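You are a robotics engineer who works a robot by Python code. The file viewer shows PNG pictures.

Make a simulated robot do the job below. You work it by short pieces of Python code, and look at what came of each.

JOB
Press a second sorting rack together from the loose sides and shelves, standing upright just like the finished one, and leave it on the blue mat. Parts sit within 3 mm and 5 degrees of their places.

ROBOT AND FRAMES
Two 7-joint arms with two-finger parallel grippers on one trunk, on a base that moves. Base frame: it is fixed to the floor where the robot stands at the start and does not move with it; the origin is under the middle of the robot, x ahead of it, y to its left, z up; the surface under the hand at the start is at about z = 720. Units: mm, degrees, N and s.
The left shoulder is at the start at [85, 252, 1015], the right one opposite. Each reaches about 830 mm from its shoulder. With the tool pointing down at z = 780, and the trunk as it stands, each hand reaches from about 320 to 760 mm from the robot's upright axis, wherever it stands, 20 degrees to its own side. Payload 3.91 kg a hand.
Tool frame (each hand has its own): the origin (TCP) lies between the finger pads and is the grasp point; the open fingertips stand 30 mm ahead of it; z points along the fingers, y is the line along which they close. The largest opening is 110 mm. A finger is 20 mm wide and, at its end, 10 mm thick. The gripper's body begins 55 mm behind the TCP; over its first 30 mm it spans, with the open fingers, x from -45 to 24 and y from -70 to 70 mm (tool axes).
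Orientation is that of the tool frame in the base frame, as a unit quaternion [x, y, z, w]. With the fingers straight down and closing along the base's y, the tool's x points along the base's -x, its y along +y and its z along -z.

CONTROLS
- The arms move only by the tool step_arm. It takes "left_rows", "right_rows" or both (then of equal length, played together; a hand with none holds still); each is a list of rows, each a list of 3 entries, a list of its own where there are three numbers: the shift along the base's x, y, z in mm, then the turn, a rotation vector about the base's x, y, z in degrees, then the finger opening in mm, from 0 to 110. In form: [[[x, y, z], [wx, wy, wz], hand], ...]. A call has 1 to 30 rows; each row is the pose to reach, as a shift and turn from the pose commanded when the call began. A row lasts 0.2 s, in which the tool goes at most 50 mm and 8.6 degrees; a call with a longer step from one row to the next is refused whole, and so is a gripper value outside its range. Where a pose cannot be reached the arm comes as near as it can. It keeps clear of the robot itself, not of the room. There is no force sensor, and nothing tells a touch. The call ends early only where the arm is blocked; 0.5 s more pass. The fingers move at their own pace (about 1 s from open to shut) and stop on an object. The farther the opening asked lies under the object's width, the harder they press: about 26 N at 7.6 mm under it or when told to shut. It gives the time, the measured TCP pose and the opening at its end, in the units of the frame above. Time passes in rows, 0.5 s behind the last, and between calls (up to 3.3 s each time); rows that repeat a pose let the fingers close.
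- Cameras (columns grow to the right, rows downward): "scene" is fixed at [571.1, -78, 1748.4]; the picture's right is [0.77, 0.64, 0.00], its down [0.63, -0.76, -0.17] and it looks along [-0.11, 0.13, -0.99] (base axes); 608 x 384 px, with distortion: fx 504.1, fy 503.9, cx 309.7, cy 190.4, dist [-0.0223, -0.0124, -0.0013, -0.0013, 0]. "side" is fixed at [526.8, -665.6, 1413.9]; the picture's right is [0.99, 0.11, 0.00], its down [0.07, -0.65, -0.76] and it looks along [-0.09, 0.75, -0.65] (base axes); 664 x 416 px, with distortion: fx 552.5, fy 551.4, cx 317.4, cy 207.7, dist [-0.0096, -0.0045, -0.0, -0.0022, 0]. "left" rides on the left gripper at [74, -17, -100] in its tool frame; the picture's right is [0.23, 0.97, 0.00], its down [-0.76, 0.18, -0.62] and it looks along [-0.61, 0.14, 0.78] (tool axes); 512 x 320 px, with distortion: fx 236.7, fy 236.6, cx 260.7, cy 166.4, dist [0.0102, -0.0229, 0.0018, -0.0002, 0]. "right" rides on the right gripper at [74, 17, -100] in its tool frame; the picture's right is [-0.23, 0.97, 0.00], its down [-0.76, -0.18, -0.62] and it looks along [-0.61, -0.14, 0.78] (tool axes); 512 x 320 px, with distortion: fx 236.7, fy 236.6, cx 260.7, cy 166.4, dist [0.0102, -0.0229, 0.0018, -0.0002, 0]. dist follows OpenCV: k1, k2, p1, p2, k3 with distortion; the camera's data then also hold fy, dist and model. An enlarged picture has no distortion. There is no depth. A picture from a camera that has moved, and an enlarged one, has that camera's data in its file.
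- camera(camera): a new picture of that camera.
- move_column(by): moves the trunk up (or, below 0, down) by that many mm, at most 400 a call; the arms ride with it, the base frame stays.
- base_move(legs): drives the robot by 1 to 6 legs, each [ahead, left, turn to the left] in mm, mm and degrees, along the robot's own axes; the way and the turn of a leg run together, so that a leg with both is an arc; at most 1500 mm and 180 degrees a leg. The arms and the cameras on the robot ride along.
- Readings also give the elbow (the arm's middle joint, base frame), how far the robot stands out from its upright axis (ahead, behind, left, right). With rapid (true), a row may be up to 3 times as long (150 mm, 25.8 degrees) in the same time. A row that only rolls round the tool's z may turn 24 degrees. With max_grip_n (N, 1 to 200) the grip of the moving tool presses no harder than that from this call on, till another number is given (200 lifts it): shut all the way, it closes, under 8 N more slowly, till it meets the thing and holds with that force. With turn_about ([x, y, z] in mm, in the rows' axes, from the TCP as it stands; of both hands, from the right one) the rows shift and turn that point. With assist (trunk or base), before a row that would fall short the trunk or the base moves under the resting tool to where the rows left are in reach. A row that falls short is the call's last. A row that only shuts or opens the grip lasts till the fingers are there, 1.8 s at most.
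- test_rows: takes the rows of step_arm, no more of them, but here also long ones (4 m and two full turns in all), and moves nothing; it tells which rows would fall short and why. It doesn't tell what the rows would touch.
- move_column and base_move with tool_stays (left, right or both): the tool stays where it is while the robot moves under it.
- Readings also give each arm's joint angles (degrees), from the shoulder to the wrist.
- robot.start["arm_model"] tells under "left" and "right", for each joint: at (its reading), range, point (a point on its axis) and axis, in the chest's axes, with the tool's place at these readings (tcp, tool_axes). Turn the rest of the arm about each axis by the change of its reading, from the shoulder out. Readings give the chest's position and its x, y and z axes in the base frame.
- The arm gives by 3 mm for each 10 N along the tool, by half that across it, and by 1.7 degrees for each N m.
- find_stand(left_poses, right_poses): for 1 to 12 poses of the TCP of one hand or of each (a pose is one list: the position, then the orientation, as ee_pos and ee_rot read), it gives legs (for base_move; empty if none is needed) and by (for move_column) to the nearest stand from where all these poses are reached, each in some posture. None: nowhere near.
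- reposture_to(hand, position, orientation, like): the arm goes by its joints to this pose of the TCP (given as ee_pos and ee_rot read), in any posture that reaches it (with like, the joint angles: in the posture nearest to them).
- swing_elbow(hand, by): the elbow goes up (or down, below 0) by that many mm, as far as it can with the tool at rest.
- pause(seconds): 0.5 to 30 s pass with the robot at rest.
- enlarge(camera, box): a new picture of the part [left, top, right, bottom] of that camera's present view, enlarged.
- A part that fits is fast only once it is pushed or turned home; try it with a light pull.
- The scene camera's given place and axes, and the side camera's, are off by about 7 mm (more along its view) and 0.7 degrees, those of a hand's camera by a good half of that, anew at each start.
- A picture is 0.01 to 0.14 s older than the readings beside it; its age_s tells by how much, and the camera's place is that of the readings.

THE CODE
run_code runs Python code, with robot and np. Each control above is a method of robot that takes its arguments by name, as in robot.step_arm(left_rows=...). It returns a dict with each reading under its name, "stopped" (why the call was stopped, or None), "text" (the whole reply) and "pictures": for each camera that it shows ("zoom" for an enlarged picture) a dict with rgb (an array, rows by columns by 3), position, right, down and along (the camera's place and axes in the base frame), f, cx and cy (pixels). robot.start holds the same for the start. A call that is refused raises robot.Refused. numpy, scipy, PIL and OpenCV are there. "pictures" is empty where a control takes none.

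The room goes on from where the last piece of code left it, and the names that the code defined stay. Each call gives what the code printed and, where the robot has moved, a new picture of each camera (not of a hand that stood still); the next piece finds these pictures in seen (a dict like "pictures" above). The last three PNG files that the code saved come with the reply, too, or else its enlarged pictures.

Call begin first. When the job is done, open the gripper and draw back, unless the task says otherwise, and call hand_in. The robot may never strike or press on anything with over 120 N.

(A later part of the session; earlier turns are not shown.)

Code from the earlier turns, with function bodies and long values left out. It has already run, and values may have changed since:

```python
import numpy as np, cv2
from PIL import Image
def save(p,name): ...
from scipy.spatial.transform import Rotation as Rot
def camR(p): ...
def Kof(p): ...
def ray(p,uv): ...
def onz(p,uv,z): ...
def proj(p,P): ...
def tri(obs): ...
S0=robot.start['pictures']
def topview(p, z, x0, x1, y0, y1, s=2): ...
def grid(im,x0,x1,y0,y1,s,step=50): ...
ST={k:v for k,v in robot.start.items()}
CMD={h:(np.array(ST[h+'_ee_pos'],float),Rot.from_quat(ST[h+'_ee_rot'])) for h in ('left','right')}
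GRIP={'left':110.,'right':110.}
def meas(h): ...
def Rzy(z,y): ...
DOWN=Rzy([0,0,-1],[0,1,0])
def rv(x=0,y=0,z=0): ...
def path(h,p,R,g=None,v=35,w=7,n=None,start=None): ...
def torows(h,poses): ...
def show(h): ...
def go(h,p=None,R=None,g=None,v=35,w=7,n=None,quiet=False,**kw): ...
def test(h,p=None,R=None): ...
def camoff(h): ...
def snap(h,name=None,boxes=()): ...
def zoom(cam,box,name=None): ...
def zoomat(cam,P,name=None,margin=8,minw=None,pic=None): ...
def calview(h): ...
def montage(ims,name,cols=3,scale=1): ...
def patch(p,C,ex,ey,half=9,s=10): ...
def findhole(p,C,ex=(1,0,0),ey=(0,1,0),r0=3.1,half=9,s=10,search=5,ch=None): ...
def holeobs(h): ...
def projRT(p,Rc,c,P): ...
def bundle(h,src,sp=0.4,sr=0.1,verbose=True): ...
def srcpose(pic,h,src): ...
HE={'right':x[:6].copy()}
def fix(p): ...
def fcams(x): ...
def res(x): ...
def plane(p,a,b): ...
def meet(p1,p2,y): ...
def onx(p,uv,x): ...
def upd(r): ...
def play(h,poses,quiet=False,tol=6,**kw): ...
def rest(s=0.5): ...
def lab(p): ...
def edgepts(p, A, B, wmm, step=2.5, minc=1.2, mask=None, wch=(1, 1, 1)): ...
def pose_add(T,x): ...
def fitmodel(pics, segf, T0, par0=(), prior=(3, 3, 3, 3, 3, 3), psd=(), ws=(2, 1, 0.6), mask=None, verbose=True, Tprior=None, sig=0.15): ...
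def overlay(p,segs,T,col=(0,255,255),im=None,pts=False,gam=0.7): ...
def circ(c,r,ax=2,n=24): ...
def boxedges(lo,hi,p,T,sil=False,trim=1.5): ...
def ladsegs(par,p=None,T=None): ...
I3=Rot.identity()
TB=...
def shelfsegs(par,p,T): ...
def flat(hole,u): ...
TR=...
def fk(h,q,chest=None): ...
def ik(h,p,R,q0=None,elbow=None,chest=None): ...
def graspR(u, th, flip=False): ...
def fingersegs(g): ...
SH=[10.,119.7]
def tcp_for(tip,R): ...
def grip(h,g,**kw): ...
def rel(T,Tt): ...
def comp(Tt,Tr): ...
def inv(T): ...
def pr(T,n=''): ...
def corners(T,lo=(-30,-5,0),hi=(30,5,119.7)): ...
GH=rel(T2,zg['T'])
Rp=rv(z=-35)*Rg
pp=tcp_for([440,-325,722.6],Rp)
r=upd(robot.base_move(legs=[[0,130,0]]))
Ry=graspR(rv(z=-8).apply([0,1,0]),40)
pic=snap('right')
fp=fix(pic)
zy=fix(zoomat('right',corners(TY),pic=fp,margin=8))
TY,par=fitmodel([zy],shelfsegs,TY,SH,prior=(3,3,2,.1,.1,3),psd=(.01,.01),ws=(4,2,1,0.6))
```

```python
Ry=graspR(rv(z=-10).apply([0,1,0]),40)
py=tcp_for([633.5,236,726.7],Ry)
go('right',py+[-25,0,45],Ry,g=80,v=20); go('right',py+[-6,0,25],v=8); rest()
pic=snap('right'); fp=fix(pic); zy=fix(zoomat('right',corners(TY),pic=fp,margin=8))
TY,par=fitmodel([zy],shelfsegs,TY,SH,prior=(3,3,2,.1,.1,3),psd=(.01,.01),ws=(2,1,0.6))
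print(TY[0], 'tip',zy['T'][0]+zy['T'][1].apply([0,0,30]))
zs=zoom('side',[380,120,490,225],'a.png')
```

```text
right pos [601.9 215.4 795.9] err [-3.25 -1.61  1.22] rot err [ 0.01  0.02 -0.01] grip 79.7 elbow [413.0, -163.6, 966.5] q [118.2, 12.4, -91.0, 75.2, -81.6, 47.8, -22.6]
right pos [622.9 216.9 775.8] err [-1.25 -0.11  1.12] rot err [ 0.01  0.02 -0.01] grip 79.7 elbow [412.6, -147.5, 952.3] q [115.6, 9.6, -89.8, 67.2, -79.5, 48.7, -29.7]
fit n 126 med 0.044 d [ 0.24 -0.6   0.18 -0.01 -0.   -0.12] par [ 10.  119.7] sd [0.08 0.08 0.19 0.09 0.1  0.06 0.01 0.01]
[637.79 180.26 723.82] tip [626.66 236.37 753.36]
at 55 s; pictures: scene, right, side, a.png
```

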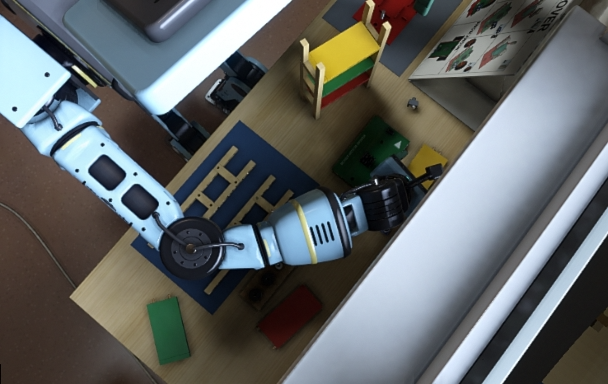

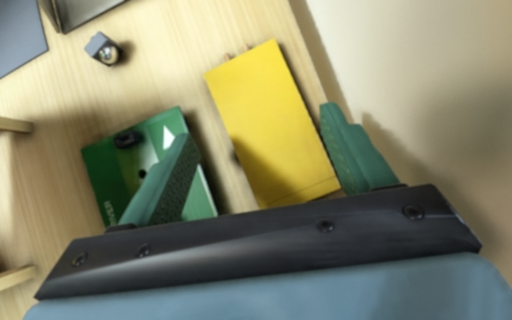

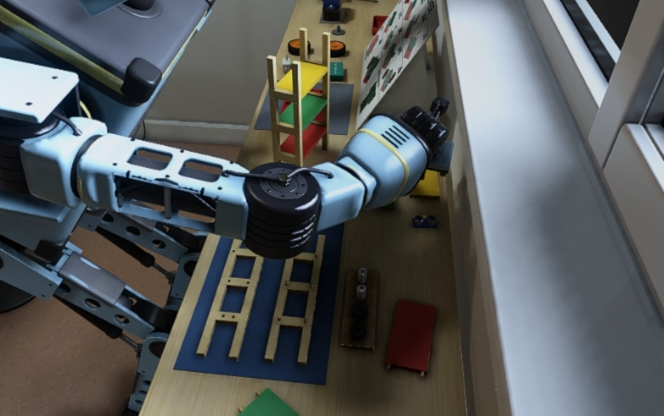

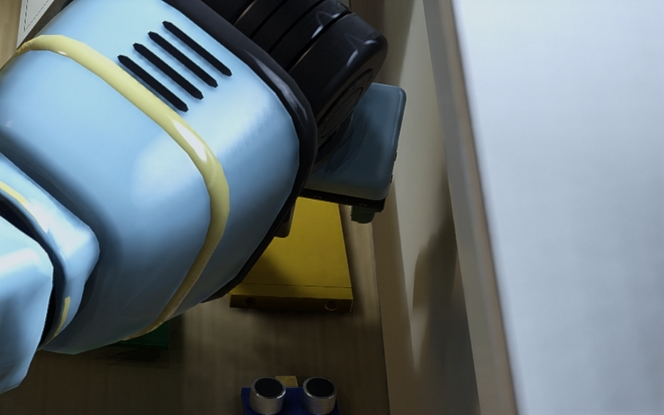

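```python
go('right',py+[1,0,14],v=5); go('right',py+[1,0,-0.5],v=5); rest()
pic=snap('right','a.png'); fp=fix(pic); zy=fix(zoomat('right',corners(TY),pic=fp,margin=8))
TY,par=fitmodel([zy],shelfsegs,TY,SH,prior=(3,3,2,.1,.1,3),psd=(.01,.01),ws=(2,1,0.6))
print(TY[0], 'tip',zy['T'][0]+zy['T'][1].apply([0,0,30]))
grip('right',68); grip('right',60); grip('right',0)
```

```text
right pos [628.6 216.6 763.8] err [-2.55 -0.41  0.12] rot err [ 0.12  0.11 -0.06] grip 79.7 elbow [414.4, -140.4, 945.2] q [114.4, 8.5, -89.5, 64.3, -79.0, 48.6, -32.2]
right pos [630.1 218.2 750.8] err [-1.05  1.19  1.62] rot err [-0.07  0.   -0.19] grip 79.7 elbow [411.6, -138.2, 939.2] q [112.9, 7.9, -89.6, 62.8, -79.3, 47.8, -33.6]
fit n 117 med 0.06 d [ 0.06 -0.02  0.33 -0.05  0.   -0.04] par [ 10.  119.7] sd [0.09 0.13 0.21 0.1  0.1  0.07 0.01 0.01]
[637.85 180.25 724.15] tip [633.96 236.92 727.22]
right pos [630.1 218.3 750.8] err [-1.05  1.29  1.62] rot err [-0.07  0.   -0.19] grip 68.0 elbow [411.6, -138.2, 939.2] q [112.9, 7.9, -89.6, 62.8, -79.3, 47.8, -33.6]
right pos [630.1 218.3 750.9] err [-1.05  1.29  1.72] rot err [ 0.2   0.18 -0.03] grip 60.5 elbow [411.6, -138.2, 939.2] q [112.9, 7.9, -89.6, 62.9, -79.3, 47.8, -33.6]
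right pos [630.1 218.3 750.9] err [-1.05  1.29  1.72] rot err [ 0.2   0.18 -0.03] grip 58.8 elbow [411.6, -138.2, 939.2] q [112.9, 7.9, -89.6, 62.9, -79.3, 47.8, -33.6]
at 59 s; pictures: scene, right, side, a.png
```

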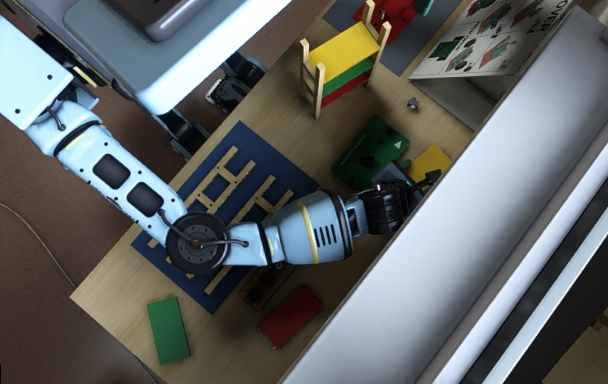

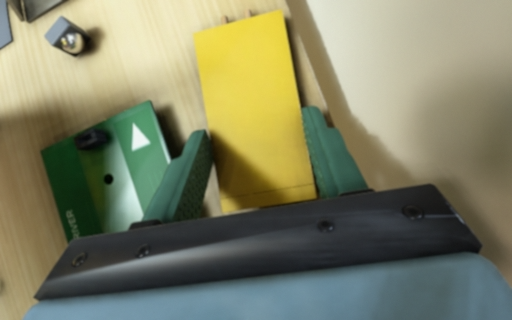

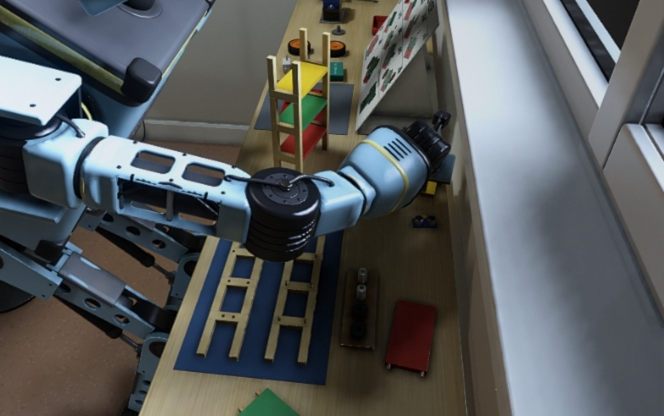

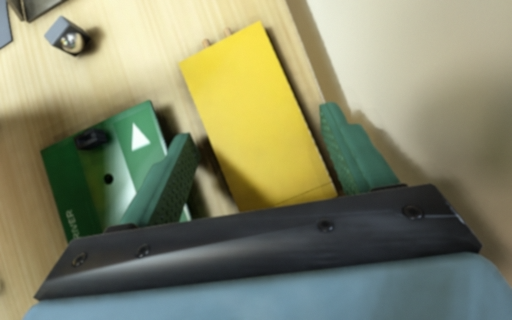

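```python
uy=-rv(z=-10).apply([0,1,0]); TY=flat(np.array([634.2,237,724])+uy*56.5,uy); GH=rel(TY,fp['T']); pr(GH)
go('right',py+[-3,0,25],v=8); go('right',py+[-25,-30,55],v=12); go('right',py+[-70,-130,75],v=20); rest()
def inhand(GH,segf=shelfsegs,par=None,name='a.png',ws=(4,2,1,0.6),cor=corners,h='right'):
    par=SH if par is None else par
    pic=snap(h); fp=fix(pic); T=comp(fp['T'],GH); z=fix(zoomat(h,cor(T),pic=fp,margin=8))
    T2,_=fitmodel([z],segf,T,par,prior=(3,3,3,3,3,3),psd=[.01]*len(par),ws=ws)
    Image.fromarray(overlay(z,segf(par,z,T2),T2,pts=True)).save(name)
    G=rel(T2,z['T']); pr(G,'in hand'); return G,T2
GH,T=inhand(GH); print(T[1].as_matrix())
```

```text
[-45.26   0.31  -3.76] [-39.01  39.1  -83.8 ]
right pos [627.1 216.2 775.2] err [-0.05 -0.81  0.52] rot err [ 0.08 -0.07 -0.03] grip 58.8 elbow [415.7, -143.1, 949.3] q [115.3, 9.2, -89.3, 66.1, -79.5, 49.1, -30.6]
right pos [604.5 188.9 805.2] err [-0.65  1.89  0.52] rot err [0.09 0.09 0.02] grip 58.8 elbow [413.5, -189.2, 973.6] q [119.8, 16.6, -91.1, 78.4, -79.4, 48.7, -24.2]
right pos [558.3  87.6 824.2] err [-1.85  0.59 -0.48] rot err [ 0.12  0.11 -0.06] grip 58.8 elbow [373.7, -295.3, 983.9] q [120.8, 36.2, -89.9, 99.3, -80.1, 50.0, -22.0]
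fit n 105 med 0.105 d [ 0.71  0.89  0.14 -0.29  3.86  0.48] par [ 10.  119.7] sd [0.19 0.16 0.64 0.46 1.07 0.11 0.01 0.01]
in hand [-44.41   0.85  -3.23] [-36.35  39.66 -80.79]
[[-0.98  0.07  0.16]
 [ 0.16  0.    0.99]
 [ 0.07  1.   -0.02]]
at 64 s; pictures: scene, right, side, a.png
```

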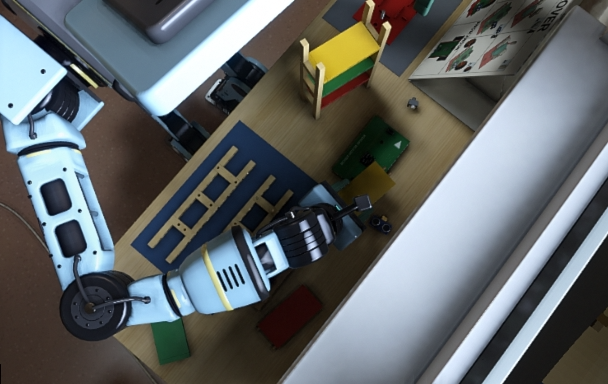

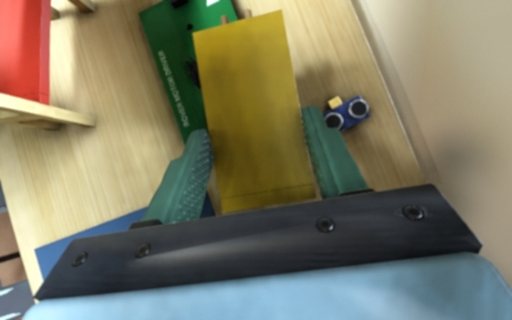

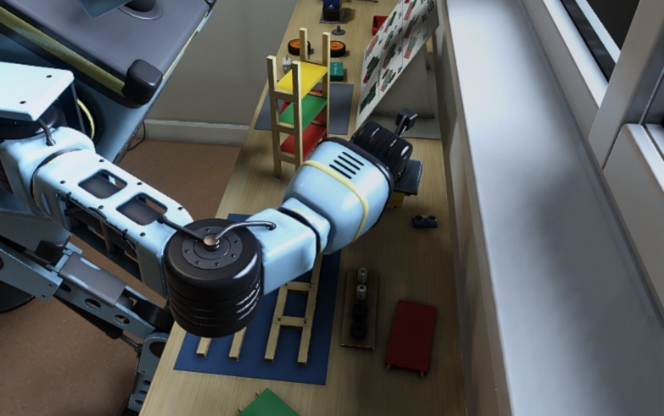

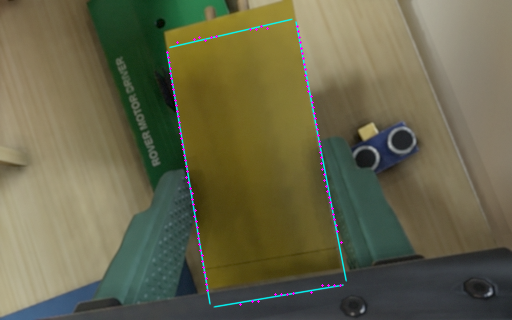

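```python
GH=comp(rel(TY,fp['T']),(np.array([0,0,7.5]),I3))
GH,T=inhand(GH); print(T[1].as_matrix())
r=upd(robot.base_move(legs=[[0,-110,0]])); print(r['text'])
for h in CMD: CMD[h]=meas(h)
```

```text
fit n 134 med 0.108 d [ 0.33  1.19 -0.66  0.34  1.08  0.18] par [ 10.  119.7] sd [0.17 0.08 0.55 0.33 0.36 0.11 0.01 0.01]
in hand [-39.01   0.41   2.35] [-38.51  39.64 -82.81]
[[-0.99  0.02  0.17]
 [ 0.17 -0.01  0.99]
 [ 0.02  1.    0.  ]]
time_s: 65.5
left_ee_pos: [473.0, 252.9, 1148.9]
left_ee_rot: [0.0, 1.0, 0.0, 0.0]
left_gripper_width: 109.8
left_joint angles: [168.4, 38.5, -93.4, 85.7, 123.7, -114.7, 53.7]
left_elbow: [290.9, 459.6, 1192.2]
right_ee_pos: [560.1, -21.2, 824.7]
right_ee_rot: [0.72, 0.604, 0.262, -0.221]
right_gripper_width: 58.8
right_joint angles: [120.8, 36.1, -89.9, 99.2, -80.1, 50.0, -22.0]
right_elbow: [372.4, -400.9, 984.0]
trunk travel left (down, up): [-265.0, 249.0]
robot x, y, heading: [-0.2, 22.1, 0.1]
stands out: [611.0, 320.0, 505.0, 489.0]
chest position: [71.0, 20.9, 1017.5]
chest axes: [[0.815, 0.0012, -0.5795], [-0.0013, 1.0, 0.0002], [0.5795, 0.0006, 0.815]]
at 66 s; pictures: scene, right, left, side, a.png
```

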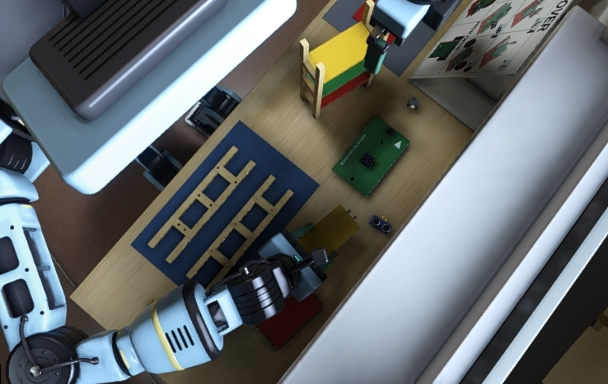

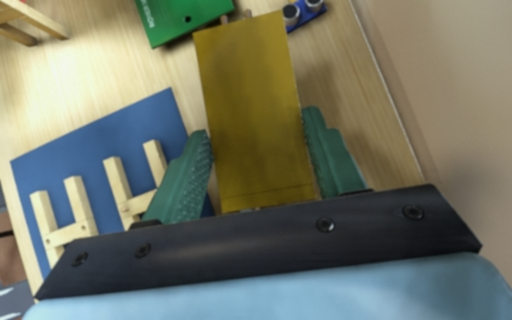

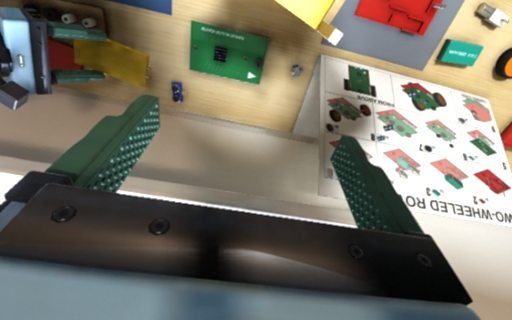

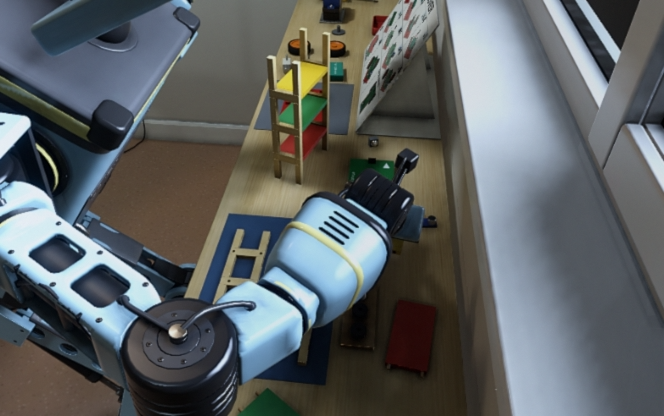

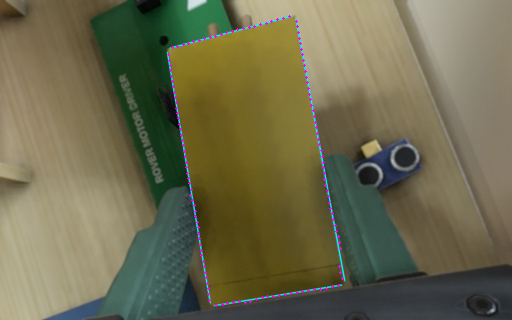

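```python
Rp=graspR([0,1,0],40); pp=tcp_for([575,-335,726.7],Rp)
test('right',pp+[0,0,70],Rp)
go('right',pp+[0,0,70],Rp,v=30); go('right',pp+[0,0,12],v=15); rest()
GH,T=inhand(GH); print(corners(T))
```

```text
every row is in reach
right pos [ 574.9 -356.8  818.1] err [-0.1  -2.52 -1.58] rot err [ 0.05 -0.06  0.15] grip 58.8 elbow [266.9, -507.6, 976.1] q [113.8, 61.8, -79.8, 73.4, -55.4, 81.6, -82.5]
right pos [ 574.1 -356.1  760.9] err [-0.9  -1.82 -0.78] rot err [ 0.05 -0.   -0.  ] grip 58.8 elbow [270.4, -503.1, 954.2] q [107.7, 60.4, -80.1, 71.5, -55.9, 76.9, -87.0]
fit n 136 med 0.04 d [-0.02 -0.11  0.28 -0.12 -0.96 -0.17] par [ 10.  119.7] sd [0.08 0.07 0.37 0.22 0.32 0.06 0.01 0.01]
in hand [-38.91   0.39   2.07] [-38.94  39.17 -83.65]
[[ 603.97 -383.62  729.49]
 [ 603.53 -263.93  729.77]
 [ 603.99 -383.65  739.49]
 [ 603.55 -263.95  739.77]
 [ 543.97 -383.85  729.62]
 [ 543.53 -264.15  729.89]
 [ 543.99 -383.87  739.62]
 [ 543.55 -264.17  739.89]]
at 70 s; pictures: scene, right, side, a.png
```

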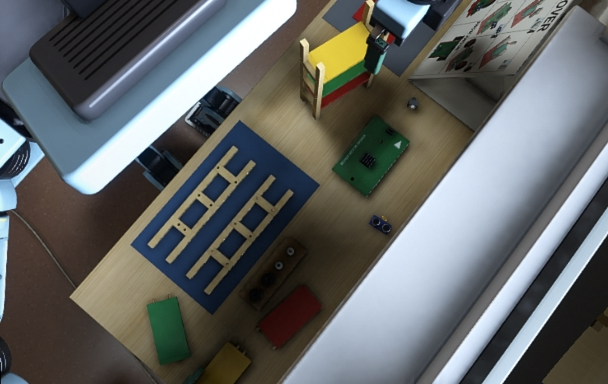

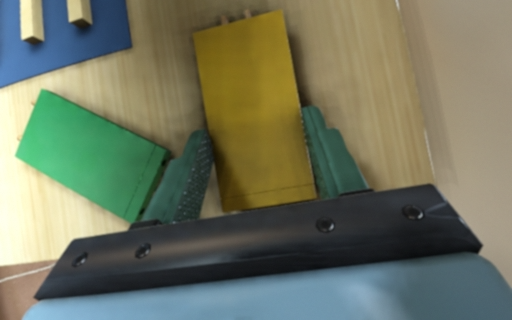

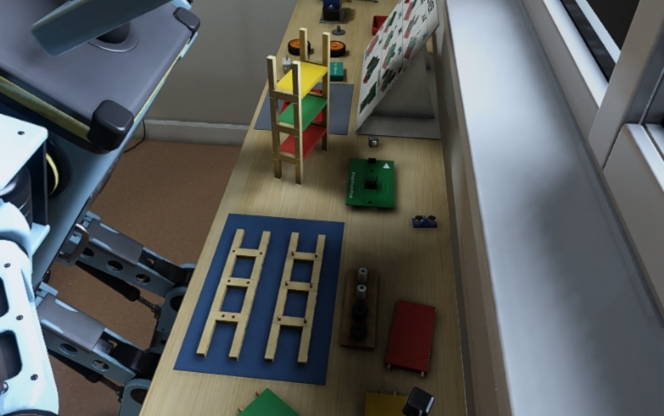

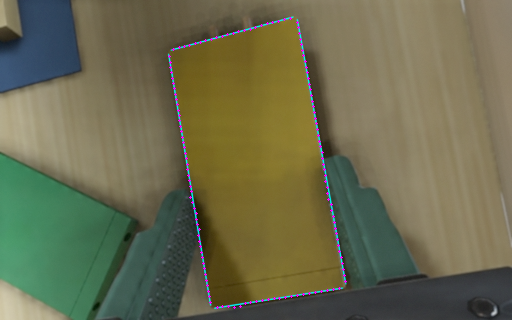

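```python
go('right',pp+[0,0,0.5],v=5); rest(); grip('right',82); TY=comp((pp,Rp),GH)
go('right',pp+[0,0,45],v=15)
ur=-TR[1].apply([0,0,1]); ur[2]=0; Rr=graspR(ur,45); TR=flat([616.2,-91.9,723.8],ur)
pr_=tcp_for(np.r_[(TR[0]-45*ur)[:2],727.2],Rr)
go('right',pr_+[-5,0,35],Rr,v=25); rest()
def locate(T,h='right',name='a.png',ws=(4,2,1,0.6)):
    pic=snap(h); fp=fix(pic); z=fix(zoomat(h,corners(T),pic=fp,margin=8))
    T,_=fitmodel([z],shelfsegs,T,SH,prior=(3,3,2,.1,.1,3),psd=(.01,.01),ws=ws)
    Image.fromarray(overlay(z,shelfsegs(SH,z,T),T,pts=True)).save(name)
    print('shelf',T[0],'u',-T[1].apply([0,0,1]),'tip',z['T'][0]+z['T'][1].apply([0,0,30])); return T,z
TR,z=locate(TR)
```

```text
right pos [ 574.7 -355.4  749.4] err [-0.3  -1.12 -0.78] rot err [ 0.05 -0.   -0.  ] grip 58.8 elbow [269.6, -505.8, 947.3] q [106.6, 59.8, -80.1, 70.4, -55.9, 76.3, -88.2]
right pos [ 574.5 -355.5  749.6] err [-0.5  -1.22 -0.58] rot err [ 0.05 -0.   -0.  ] grip 81.9 elbow [269.9, -499.9, 945.9] q [106.5, 59.9, -80.2, 70.6, -56.0, 76.1, -88.1]
right pos [ 573.1 -352.2  794.2] err [-1.9   2.08 -0.48] rot err [ 0.13 -0.08 -0.03] grip 82.1 elbow [267.3, -508.5, 966.8] q [112.1, 61.5, -81.3, 73.6, -55.2, 78.7, -84.0]
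right pos [ 601.1 -161.3  783.2] err [-0.38 -3.9  -0.21] rot err [-0.07 -0.21 -0.16] grip 82.1 elbow [325.8, -459.1, 949.7] q [110.3, 48.4, -83.0, 86.9, -63.7, 54.9, -56.2]
fit n 115 med 0.025 d [ 0.53 -1.07  0.78  0.    0.   -0.03] par [ 10.  119.7] sd [0.07 0.11 0.2  0.1  0.1  0.07 0.01 0.01]
shelf [616.73 -92.97 724.58] u [0.15 0.99 0.  ] tip [ 604.82 -139.72  761.8 ]
at 76 s; pictures: scene, right, side, a.png
```

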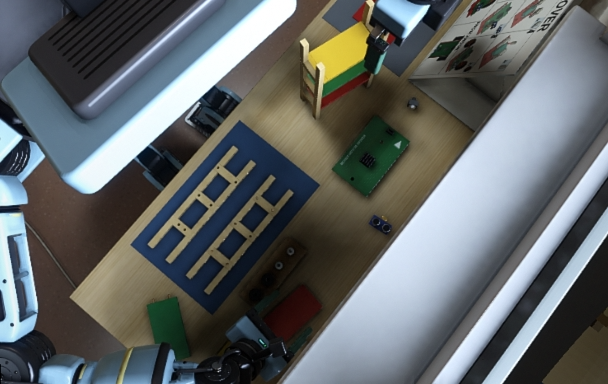

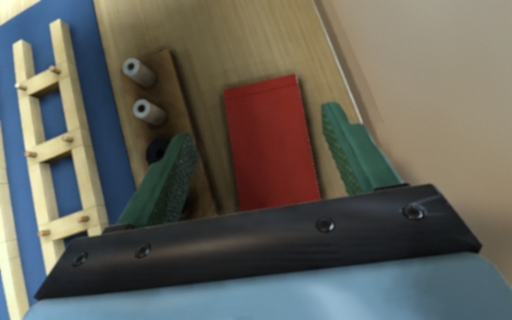

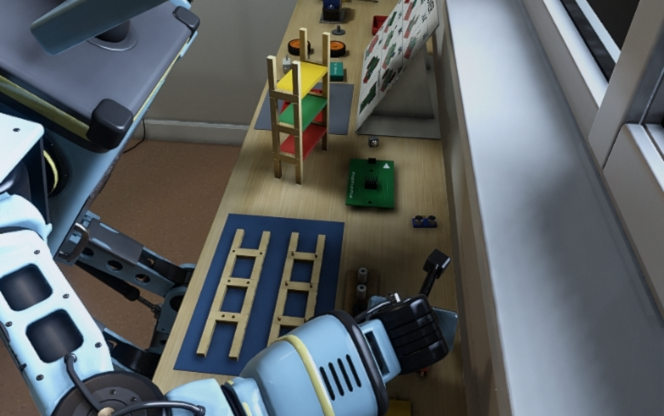

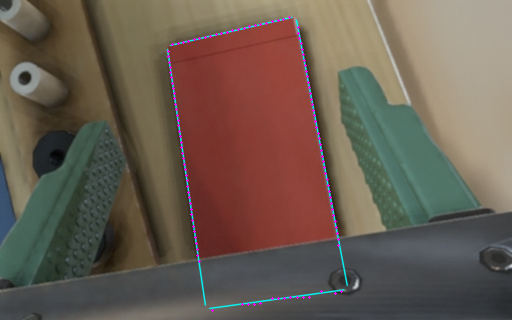

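```python
def cur(h='right'):
    return fix(snap(h))['T'] if h in HE else meas(h)
def precise(h,p,R,n=2,tol=0.6,v=8):
    for i in range(n):
        c=cur(h); e=np.array(p)-c[0]; er=(R*c[1].inv())
        print('  err',e,np.degrees(er.as_rotvec()))
        if np.abs(e).max()<tol and np.degrees(er.magnitude())<0.25: break
        go(h,CMD[h][0]+np.clip(e,-5,5)*0.85,er*CMD[h][1] if np.degrees(er.magnitude())>0.2 else None,v=v,quiet=True)
pr_=tcp_for(np.r_[(TR[0]-45*ur)[:2],727.2],Rr)
go('right',pr_+[0,0,12],v=8); precise('right',pr_+[0,0,12],Rr)
go('right',CMD['right'][0]+[0,0,-12],v=5); precise('right',pr_,Rr)
TR,z=locate(TR,ws=(2,1,0.6)); GH=rel(TR,z['T']); pr(GH)
```

```text
right pos [ 605.7 -158.1  760.4] err [-1.31  0.36 -0.01] rot err [ 0.01 -0.14 -0.13] grip 82.1 elbow [326.4, -453.4, 942.1] q [109.6, 47.0, -85.1, 84.3, -62.3, 53.0, -59.3]
  err [1.18 0.35 0.36] [0.04 0.13 0.08]
  err [-0.63 -0.65 -0.27] [0.03 0.21 0.06]
right pos [ 605.7 -160.   749.9] err [-1.78 -1.28  1.41] rot err [-0.1  -0.42 -0.22] grip 82.1 elbow [325.1, -454.6, 937.5] q [108.4, 46.7, -85.0, 83.6, -62.5, 52.4, -60.3]
  err [ 1.17  1.27 -0.92] [-0.01  0.15  0.1 ]
  err [-0.55 -0.08  0.05] [-0.02  0.17  0.09]
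fit n 119 med 0.032 d [ 0.13  0.99 -0.79  0.    0.    0.08] par [ 10.  119.7] sd [0.08 0.1  0.16 0.1  0.1  0.08 0.01 0.01]
shelf [616.87 -91.98 723.78] u [0.15 0.99 0.  ] tip [ 610.77 -137.39  727.17]
 [29.98 -0.72 64.82] [-100.71 -100.9    41.53]
at 79 s; pictures: scene, right, side, a.png
```

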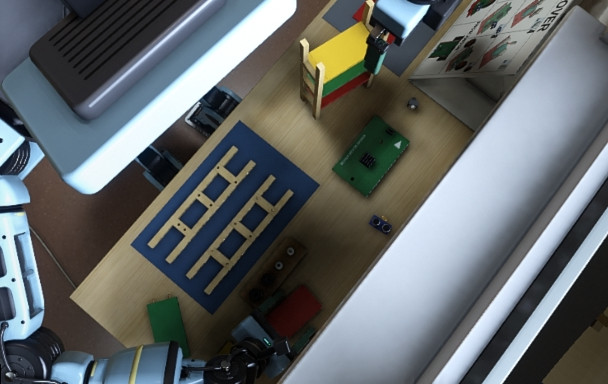

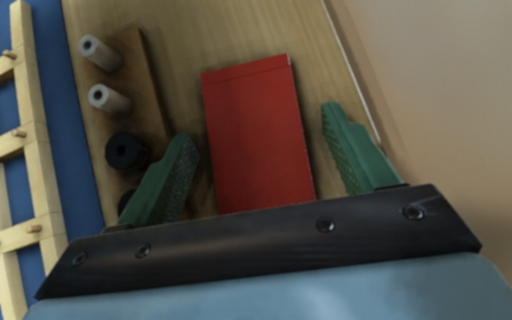

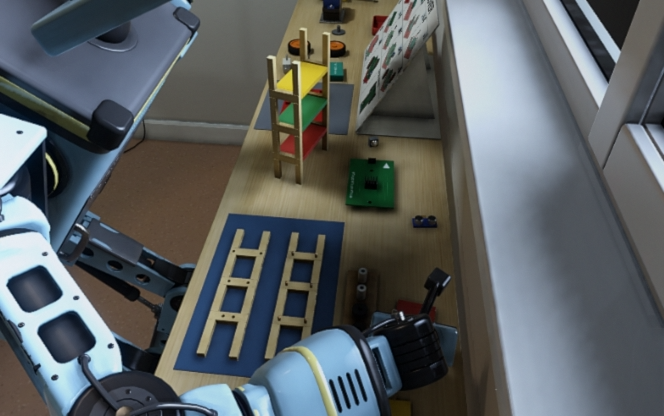

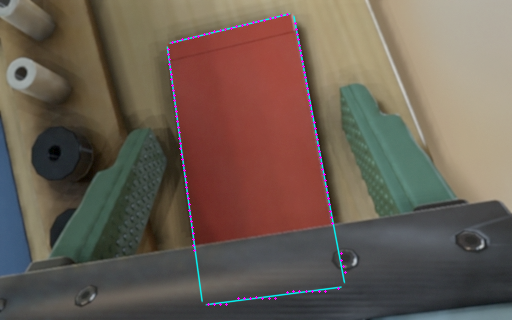

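```python
BASE={h:dict(S0[h]) for h in ('left','right')}
def hmask(p,u):
    h=p['cam']
    if h not in CMD: return True
    b=BASE[h]; x=(u[0]-p['cx'])/p['f']*b['f']+b['cx']; y=(u[1]-p['cy'])/p['f']*b['f']+b['cy']
    if h=='left': x=521-x
    if y>240-(x-70)*56/360-5: return False
    if '_fm' not in p:
        m=np.zeros(p['rgb'].shape[:2],np.uint8); g=p.get('g',ST[h+'_gripper_width'])
        for s in (-1,1):
            for (z0,z1,t,xx) in ((0,31,11.5,11.5),(-55,5,16,12.5)):
                P=p['T'][0]+p['T'][1].apply([[a,s*c,d] for a in (-xx,xx) for c in (g/2-1.5,g/2+t) for d in (z0,z1)])
                cv2.fillConvexPoly(m,cv2.convexHull(np.clip(proj(p,P),-9000,9000).astype(np.int32)),1)
        p['_fm']=m
    return not p['_fm'][int(u[1]),int(u[0])]
_fit=fitmodel
def fitmodel(*a,**k):
    k.setdefault('mask',hmask); return _fit(*a,**k)
grip('right',64); grip('right',0)
go('right',CMD['right'][0]+[0,0,15],v=8); go('right',CMD['right'][0]+[-30,-10,45],v=15)
GH,T=inhand(GH,ws=(2,1,0.6)); print(T[1].as_matrix())
go('right',[490,-170,870],graspR([0,1,0],45),v=25)
def roll(h,deg,step=10):
    p,R=CMD[h]; n=int(np.ceil(abs(deg)/step))
    for k in range(0,n,9):
        play(h,[(p,R*rv(z=deg*i/n),GRIP[h]) for i in range(k+1,min(n,k+9)+1)])
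roll('right',180)
GH,T=inhand(GH,ws=(2,1,0.6),name='b.png'); print(T[1].as_matrix())
```

```text
right pos [ 607.3 -158.2  748.8] err [-1.18 -0.56  1.09] rot err [-0.4   0.09 -0.11] grip 64.1 elbow [328.0, -451.8, 935.5] q [108.6, 46.2, -85.2, 83.0, -62.6, 52.9, -60.0]
right pos [ 607.2 -158.3  748.9] err [-1.28 -0.66  1.19] rot err [-0.11 -0.08 -0.17] grip 58.8 elbow [330.2, -447.3, 933.7] q [108.4, 46.3, -84.9, 83.0, -62.4, 52.8, -60.2]
right pos [ 606.5 -158.4  763. ] err [-1.98 -0.76  0.29] rot err [-0.11 -0.08 -0.17] grip 58.8 elbow [326.0, -453.6, 942.9] q [109.7, 46.8, -84.6, 84.2, -62.6, 53.7, -58.6]
right pos [ 576.3 -169.1  808.6] err [-2.18 -1.46  0.89] rot err [-0.11 -0.08 -0.17] grip 58.8 elbow [307.4, -479.3, 961.0] q [113.1, 53.3, -83.4, 94.0, -63.3, 55.5, -52.5]
fit n 57 med 0.028 d [ 0.52  0.65 -1.55 -0.21  0.32 -0.06] par [ 10.  119.7] sd [0.17 0.44 0.86 1.27 1.02 0.48 0.01 0.01]
in hand [29.39 -0.3  66.42] [-100.6  -101.32   41.28]
[[ 0.99  0.01 -0.15]
 [-0.15  0.01 -0.99]
 [-0.01  1.    0.01]]
right pos [ 490.5 -173.3  869.2] err [ 0.5 -3.3 -0.8] rot err [ 0.   -0.01 -0.18] grip 58.8 elbow [259.9, -513.9, 986.8] q [116.8, 63.4, -80.5, 111.5, -60.1, 61.0, -49.8]
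right pos [ 487.8 -170.9  870. ] err [-2.2 -0.9  0. ] rot err [ 0.03  0.3  -0.12] grip 58.8 elbow [262.5, -515.0, 1015.5] q [129.9, 63.4, -95.6, 111.9, -54.5, 56.2, 37.3]
right pos [ 488.5 -171.5  869.4] err [-1.5 -1.5 -0.6] rot err [0.26 0.06 0.29] grip 58.8 elbow [261.7, -513.6, 1033.9] q [137.9, 62.9, -105.5, 111.9, -49.9, 53.2, 123.6]
fit n 59 med 0.034 d [-0.18  0.58 -0.28 -0.13  0.01  0.63] par [ 10.  119.7] sd [0.16 0.69 0.34 1.13 0.38 0.77 0.01 0.01]
in hand [29.18 -0.12 67.03] [-101.14 -100.77   41.65]
[[-1.    0.01 -0.  ]
 [-0.01 -1.   -0.01]
 [-0.   -0.01  1.  ]]
at 89 s; pictures: scene, right, side, a.png, b.png
```

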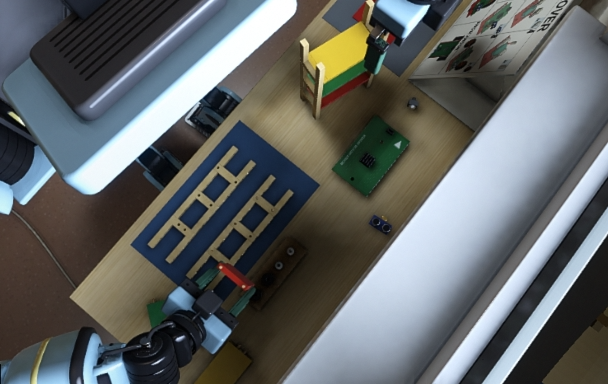

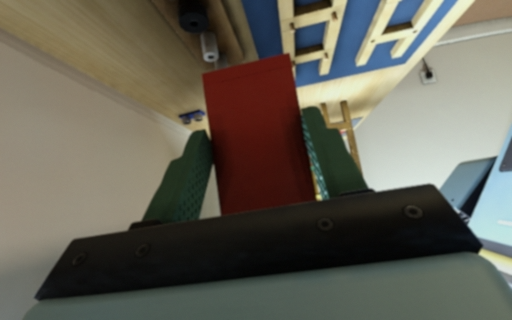

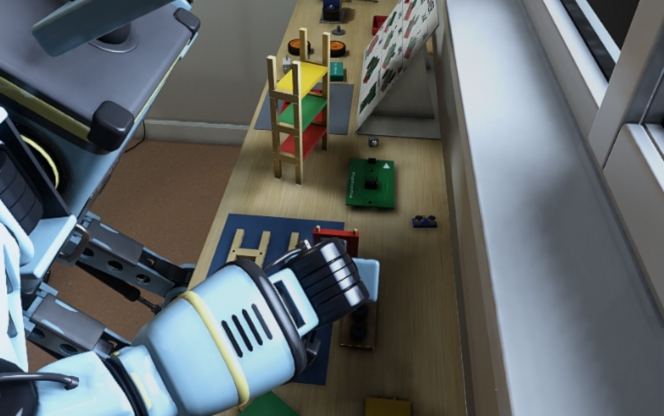

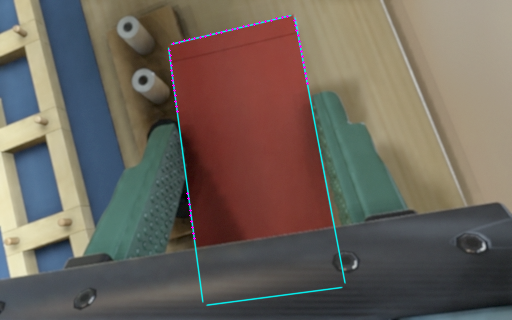

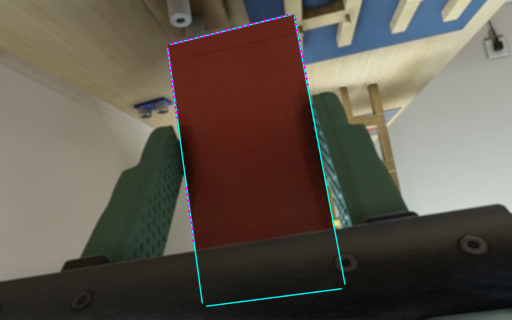

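```python
def railmask(p,u):
    h=p['cam']
    if h not in CMD: return True
    b=BASE[h]; x=(u[0]-p['cx'])/p['f']*b['f']+b['cx']; y=(u[1]-p['cy'])/p['f']*b['f']+b['cy']
    if h=='left': x=521-x
    return y<240-(x-70)*56/360-5
LAD=[70.64,67.7,140.2,123.1,12.1,8.05]
GH0=rel(TR,z['T'])
def inhand2(GH,GH0,name='a.png'):
    pic=snap('right'); fp=fix(pic); T=comp(fp['T'],(GH[0],GH0[1]))
    z=fix(zoomat('right',corners(T,hi=(30,5,80)),pic=fp,margin=5)); z2=fix(zoomat('right',corners(T,hi=(30,5,15)),pic=fp,margin=5))
    T2,_=fitmodel([z,z2],shelfsegs,T,SH,prior=(3,3,3,2,2,2),psd=[.01]*2,ws=(1.5,0.8,0.5),mask=railmask)
    T3,_=fitmodel([z,z2],shelfsegs,T,SH,prior=(3,3,3,.1,.1,.1),psd=[.01]*2,ws=(1.5,0.8,0.5),mask=railmask)
    montage([overlay(q,shelfsegs(SH,q,T3),T3,pts=True) for q in (z,z2)],name,cols=2)
    pr(rel(T2,z['T']),'free'); G=rel(T3,z['T']); pr(G,'tight'); return G
GH=inhand2(GH,GH0)
def slot(TB,k,dz=0): return comp(TB,(np.array([0,(-LAD[0],0,LAD[1])[k],dz]),rv(z=180)))
Tt=comp(slot(TB,2,16),inv(GH)); pr(Tt)
go('right',Tt[0]+[0,0,40],Tt[1],v=25); go('right',Tt[0],v=10); rest()
pic=snap('right','b.png')
```

```text
fit n 130 med 0.043 d [-0.18 -0.63  0.4  -0.11  0.18  0.31] par [ 10.  119.7] sd [0.09 0.38 0.21 0.41 0.1  0.34 0.01 0.01]
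fit n 130 med 0.034 d [-0.1  -0.44  0.3   0.01  0.07  0.01] par [ 10.  119.7] sd [0.07 0.21 0.13 0.1  0.06 0.1  0.01 0.01]
free [29.33  0.06 66.3 ] [-100.94 -100.72   41.92]
tight [29.27 -0.03 66.51] [-100.73 -100.95   41.6 ]
 [426.49 -38.46 816.72] [-101.31  100.6    42.03]
right pos [424.7 -39.  854.7] err [-1.79 -0.54 -2.02] rot err [ 0.09 -0.02  0.2 ] grip 58.8 elbow [326.5, -455.0, 1064.8] q [140.5, 47.3, -111.7, 125.6, -68.3, 33.0, 153.4]
right pos [424.5 -38.7 815.7] err [-1.99 -0.24 -1.02] rot err [0.27 0.01 0.12] grip 58.8 elbow [331.5, -447.7, 1045.0] q [136.4, 46.3, -114.7, 124.7, -73.1, 29.2, 153.0]
at 92 s; pictures: scene, right, side, a.png, b.png
```

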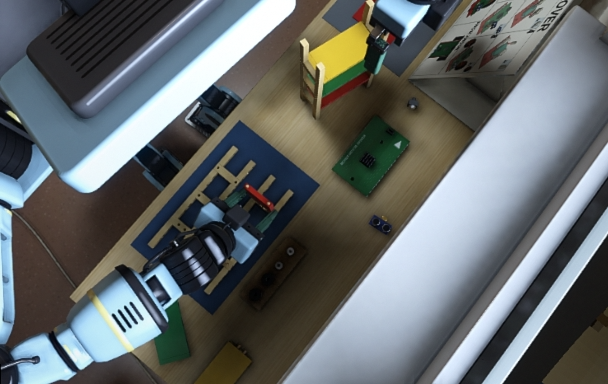

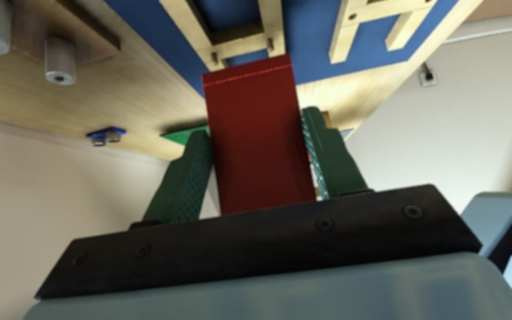

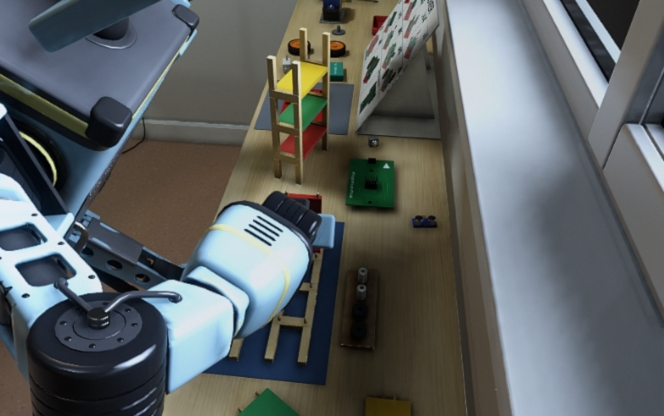

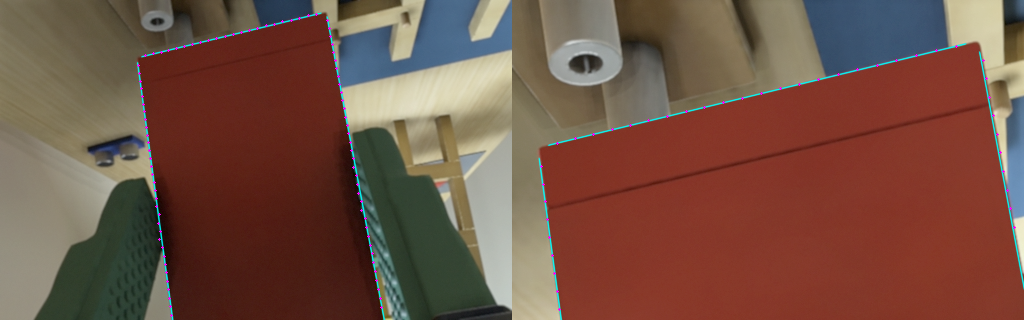

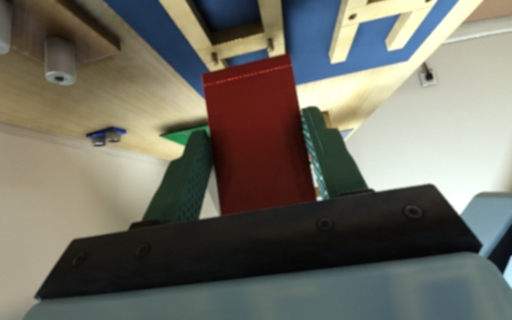

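```python
def hullmask(hulls,base=railmask,pad=4):
    cache={}
    def m(p,u):
        if not base(p,u): return False
        if id(p) not in cache:
            im=np.zeros(p['rgb'].shape[:2],np.uint8)
            for P in hulls:
                if ((P-p['position'])@np.array(p['along'])).min()<5: continue
                cv2.fillConvexPoly(im,cv2.convexHull(np.clip(proj(p,P),-9000,9000).astype(np.int32)),1)
            cache[id(p)]=cv2.dilate(im,np.ones((2*pad+1,2*pad+1),np.uint8))
        return not cache[id(p)][int(u[1]),int(u[0])]
    return m
PEGH=8.
def pegsegs(k=None,hgt=None):
    S=[]; hgt=hgt or PEGH
    for y in ((-LAD[0],0,LAD[1]) if k is None else ((-LAD[0],0,LAD[1])[k],)):
        for x in (-20,20): S+=[circ((x,y,0),2.5),circ((x,y,hgt),2.0)]
    return S
def peghulls(TB): return [corners(TB,(x-3,y-3,0),(x+3,y+3,9)) for y in (-LAD[0],0,LAD[1]) for x in (-20,20)]
def view_ins(k,TB,GH,fitshelf=True,name='a.png',others=()):
    pic=snap('right'); fp=fix(pic); Ts=comp(fp['T'],GH); y=(-LAD[0],0,LAD[1])[k]
    za=fix(zoomat('right',np.r_[corners(TB,(-32,y-30,0),(32,y+8,0)),corners(Ts,hi=(30,5,8))],pic=fp,margin=4))
    zl=fix(zoomat('right',corners(TB,(-30,y-10,0),(-10,y+8,14)),pic=fp,margin=3)); zr=fix(zoomat('right',corners(TB,(10,y-10,0),(30,y+8,14)),pic=fp,margin=3))
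    zs=fix(zoomat('right',corners(Ts,hi=(30,5,80)),pic=fp,margin=5))
    pics=[za,zl,zr,zs]
    if fitshelf: Ts,_=fitmodel(pics,lambda par,p,T:boxedges((-30,-5,0),(30,5,119.7),p,T,sil=True),Ts,[],prior=(.5,.5,.5,.1,.1,.1),ws=(0.8,0.5),mask=railmask)
    m=hullmask([corners(Ts)]+peghulls(TB)+[corners(o) for o in others],hmask)
    T,_=fitmodel([za,zl,zr],ladsegs,TB,[],prior=(2,2,1.5,.15,.15,.3),ws=(2,1,0.6),mask=m)
    ims=[]
    for q in pics:
        im=overlay(q,ladsegs([]),T,pts=True); im=overlay(q,pegsegs(k),T,(255,255,0),im); im=overlay(q,boxedges((-30,-5,0),(30,5,119.7),q,Ts),Ts,(0,255,0),im); ims.append(im[::-1,::-1])
    montage(ims,name,cols=2,scale=1.3)
    d=rel(Ts,comp(T,(np.array([0,y,0]),I3))); e=np.degrees((d[1]*rv(z=180)).as_rotvec())
    print('B',T[0],np.degrees(T[1].as_rotvec()),' shelf rel. slot',d[0],'rot',e); pr(rel(Ts,fp['T']),'GH')
    view_ins.pics=pics
    return T,Ts,d[0],e
T,Ts,d,e=view_ins(2,TB,GH)
```

```text
fit n 166 med 0.029 d [-0.09  0.12 -0.09  0.01  0.12  0.02] par [] sd [0.06 0.18 0.11 0.1  0.06 0.09]
fit n 104 med 0.038 d [-0.55 -0.27  0.35  0.04 -0.04 -0.04] par [] sd [0.15 0.41 0.32 0.13 0.14 0.14]
B [425.98 -80.16 733.31] [0.05 0.   0.26]  shelf rel. slot [-1.18  0.44 15.13] rot [0.15 0.15 0.36]
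GH [29.25  0.07 66.66] [-100.74 -101.02   41.72]
at 92 s; pictures: a.png
```

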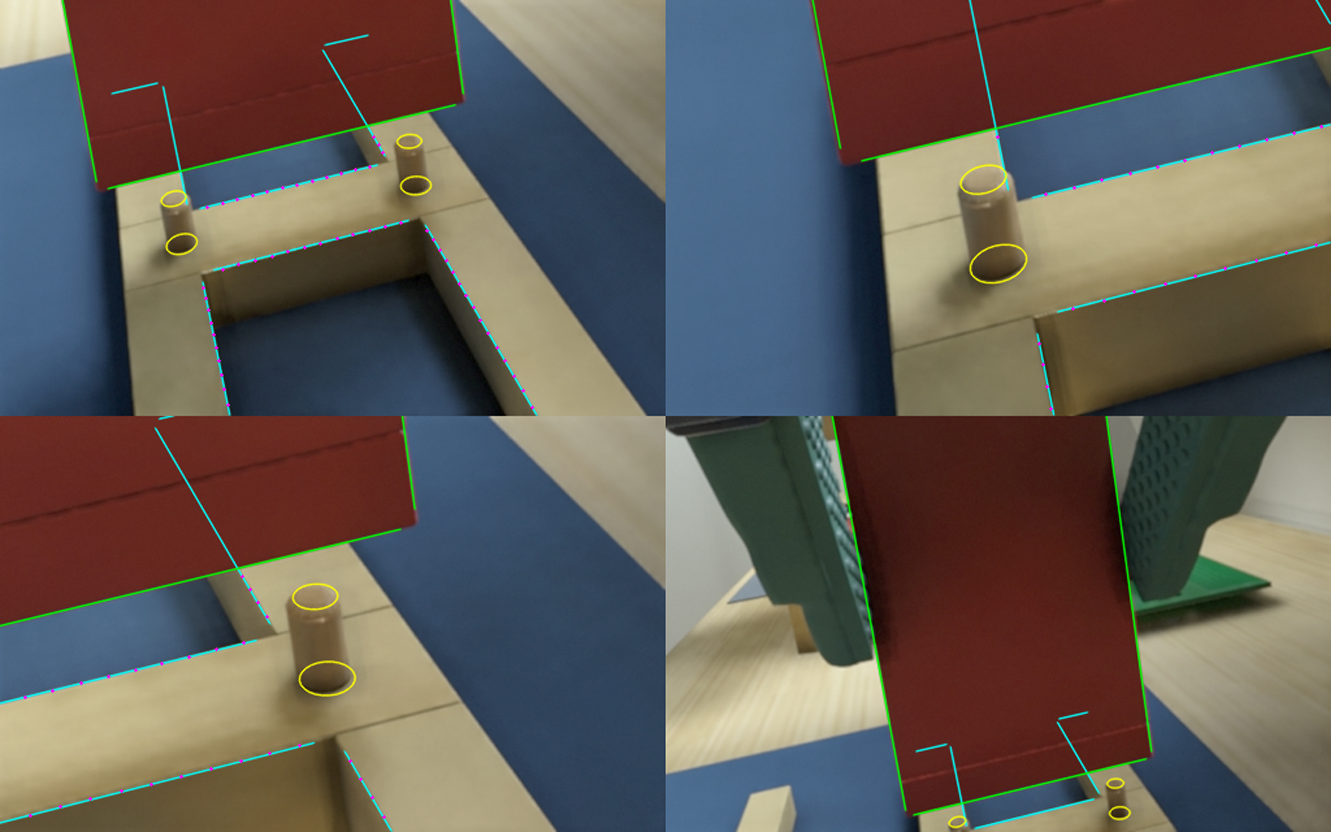

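```python
def ladsegs(par,p=None,T=None):
    d1,d2,l1,l2,pw,rw=par if len(par) else LAD; i=30-pw; S=[]
    for s in (-1,1):
        ys=np.linspace(-l1+1,l2-1,9)
        for a,b in zip(ys[:-1],ys[1:]): S.append(((30*s,a,0),(30*s,b,0)))
        for a,b in ((-l1,-d1-rw),(-d1+rw,-rw),(rw,d2-rw),(d2+rw,l2)): S.append(((i*s,a+2,0),(i*s,b-2,0)))
        for y in (-l1,l2): S.append(((s*(i+1),y,0),(29*s,y,0)))
        for y in (-d1,0,d2): S.append(((-i+2,y+s*rw,0),(i-2,y+s*rw,0)))
    return S
T,Ts,d,e=view_ins(2,TB,GH)
```

```text
fit n 166 med 0.029 d [-0.09  0.12 -0.09  0.01  0.12  0.02] par [] sd [0.06 0.18 0.11 0.1  0.06 0.09]
fit n 183 med 0.041 d [-0.5   0.63 -0.28  0.05 -0.01 -0.06] par [] sd [0.12 0.2  0.19 0.13 0.13 0.11]
B [426.03 -79.26 732.68] [0.06 0.03 0.23]  shelf rel. slot [-1.27 -0.46 15.74] rot [0.14 0.12 0.38]
GH [29.25  0.07 66.66] [-100.74 -101.02   41.72]
at 92 s; pictures: a.png
```

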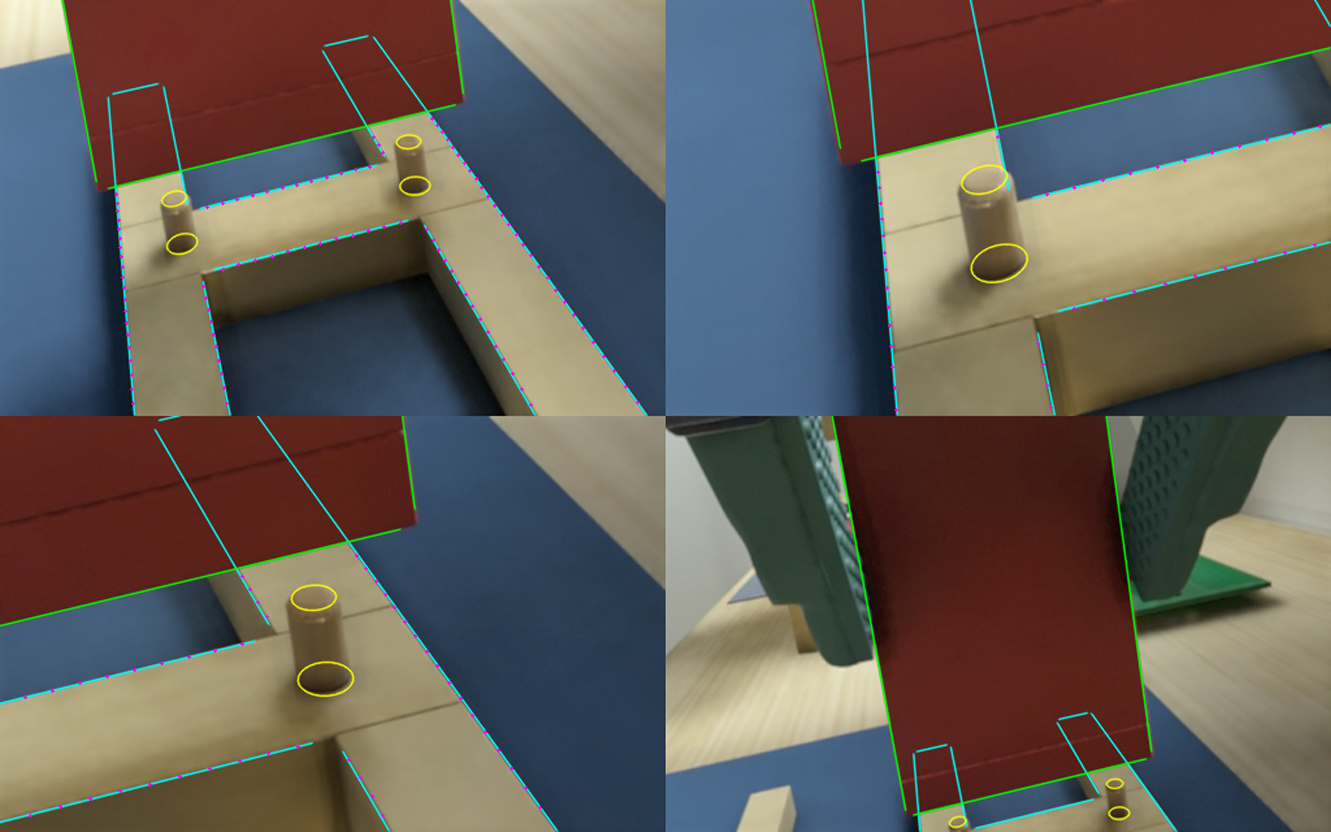

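```python
TB=T
zs=fix(zoomat('scene',corners(Ts),pic=fix(S0['scene'])))
T2,par=fitmodel([zs],lambda par,p,T:[((-28,s*par[0]/2,119.7),(28,s*par[0]/2,119.7)) for s in (-1,1)]+[((s*par[1]/2,-4,119.7),(s*par[1]/2,4,119.7)) for s in (-1,1)],Ts,[10,60],prior=(3,3,.1,.1,.1,1),psd=[2,2],ws=(3,1.5,0.8))
im=overlay(zs,boxedges((-30,-5,0),(30,5,119.7),zs,T2),T2,pts=True); montage([zs,im],'b.png',cols=2)
def correct(d,e,dz,gain=1.0,rot=True,h='right',Ts=None):
    # move the held shelf so that its offset from the slot becomes (0,0,dz)
    dp=TB[1].apply([-d[0]*gain,-d[1]*gain,dz-d[2]]); p,R=CMD[h]
    dR=rv(*(-np.array(e)*[-1,-1,1]*0)) if not rot else Rot.from_rotvec(-np.radians(e))
    piv=Ts[0]-ST_T[0]
    go(h,p+dp+piv-dR.apply(piv),dR*R,v=3,quiet=True)
ST_T=view_ins.pics[0]['T']
correct(d,e,10.5,Ts=Ts); rest()
T,Ts,d,e=view_ins(2,TB,GH); show('right')
```

```text
fit n 28 med 0.008 d [-0.05 -2.4  -0.    0.01 -0.    0.22] par [10.53 59.52] sd [0.24 0.97 0.1  0.1  0.1  0.22 1.9  0.25]
fit n 167 med 0.047 d [-0.14 -0.01 -0.02  0.02  0.08  0.01] par [] sd [0.06 0.19 0.12 0.1  0.07 0.09]
fit n 164 med 0.043 d [-0.58 -0.75  0.55  0.04 -0.01  0.09] par [] sd [0.13 0.22 0.19 0.13 0.13 0.13]
B [425.45 -80.01 733.23] [0.1  0.03 0.32]  shelf rel. slot [-0.17  0.18 10.2 ] rot [ 0.06  0.14 -0.18]
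GH [29.29  0.12 66.52] [-100.74 -101.01   41.67]
right pos [425.4 -38.1 810.6] err [-2.03 -0.27 -0.94] rot err [0.26 0.25 0.21] grip 58.8 elbow [333.5, -450.4, 1043.5] q [136.1, 45.9, -115.4, 124.6, -74.4, 28.3, 154.1]
at 93 s; pictures: scene, right, side, b.png, a.png
```

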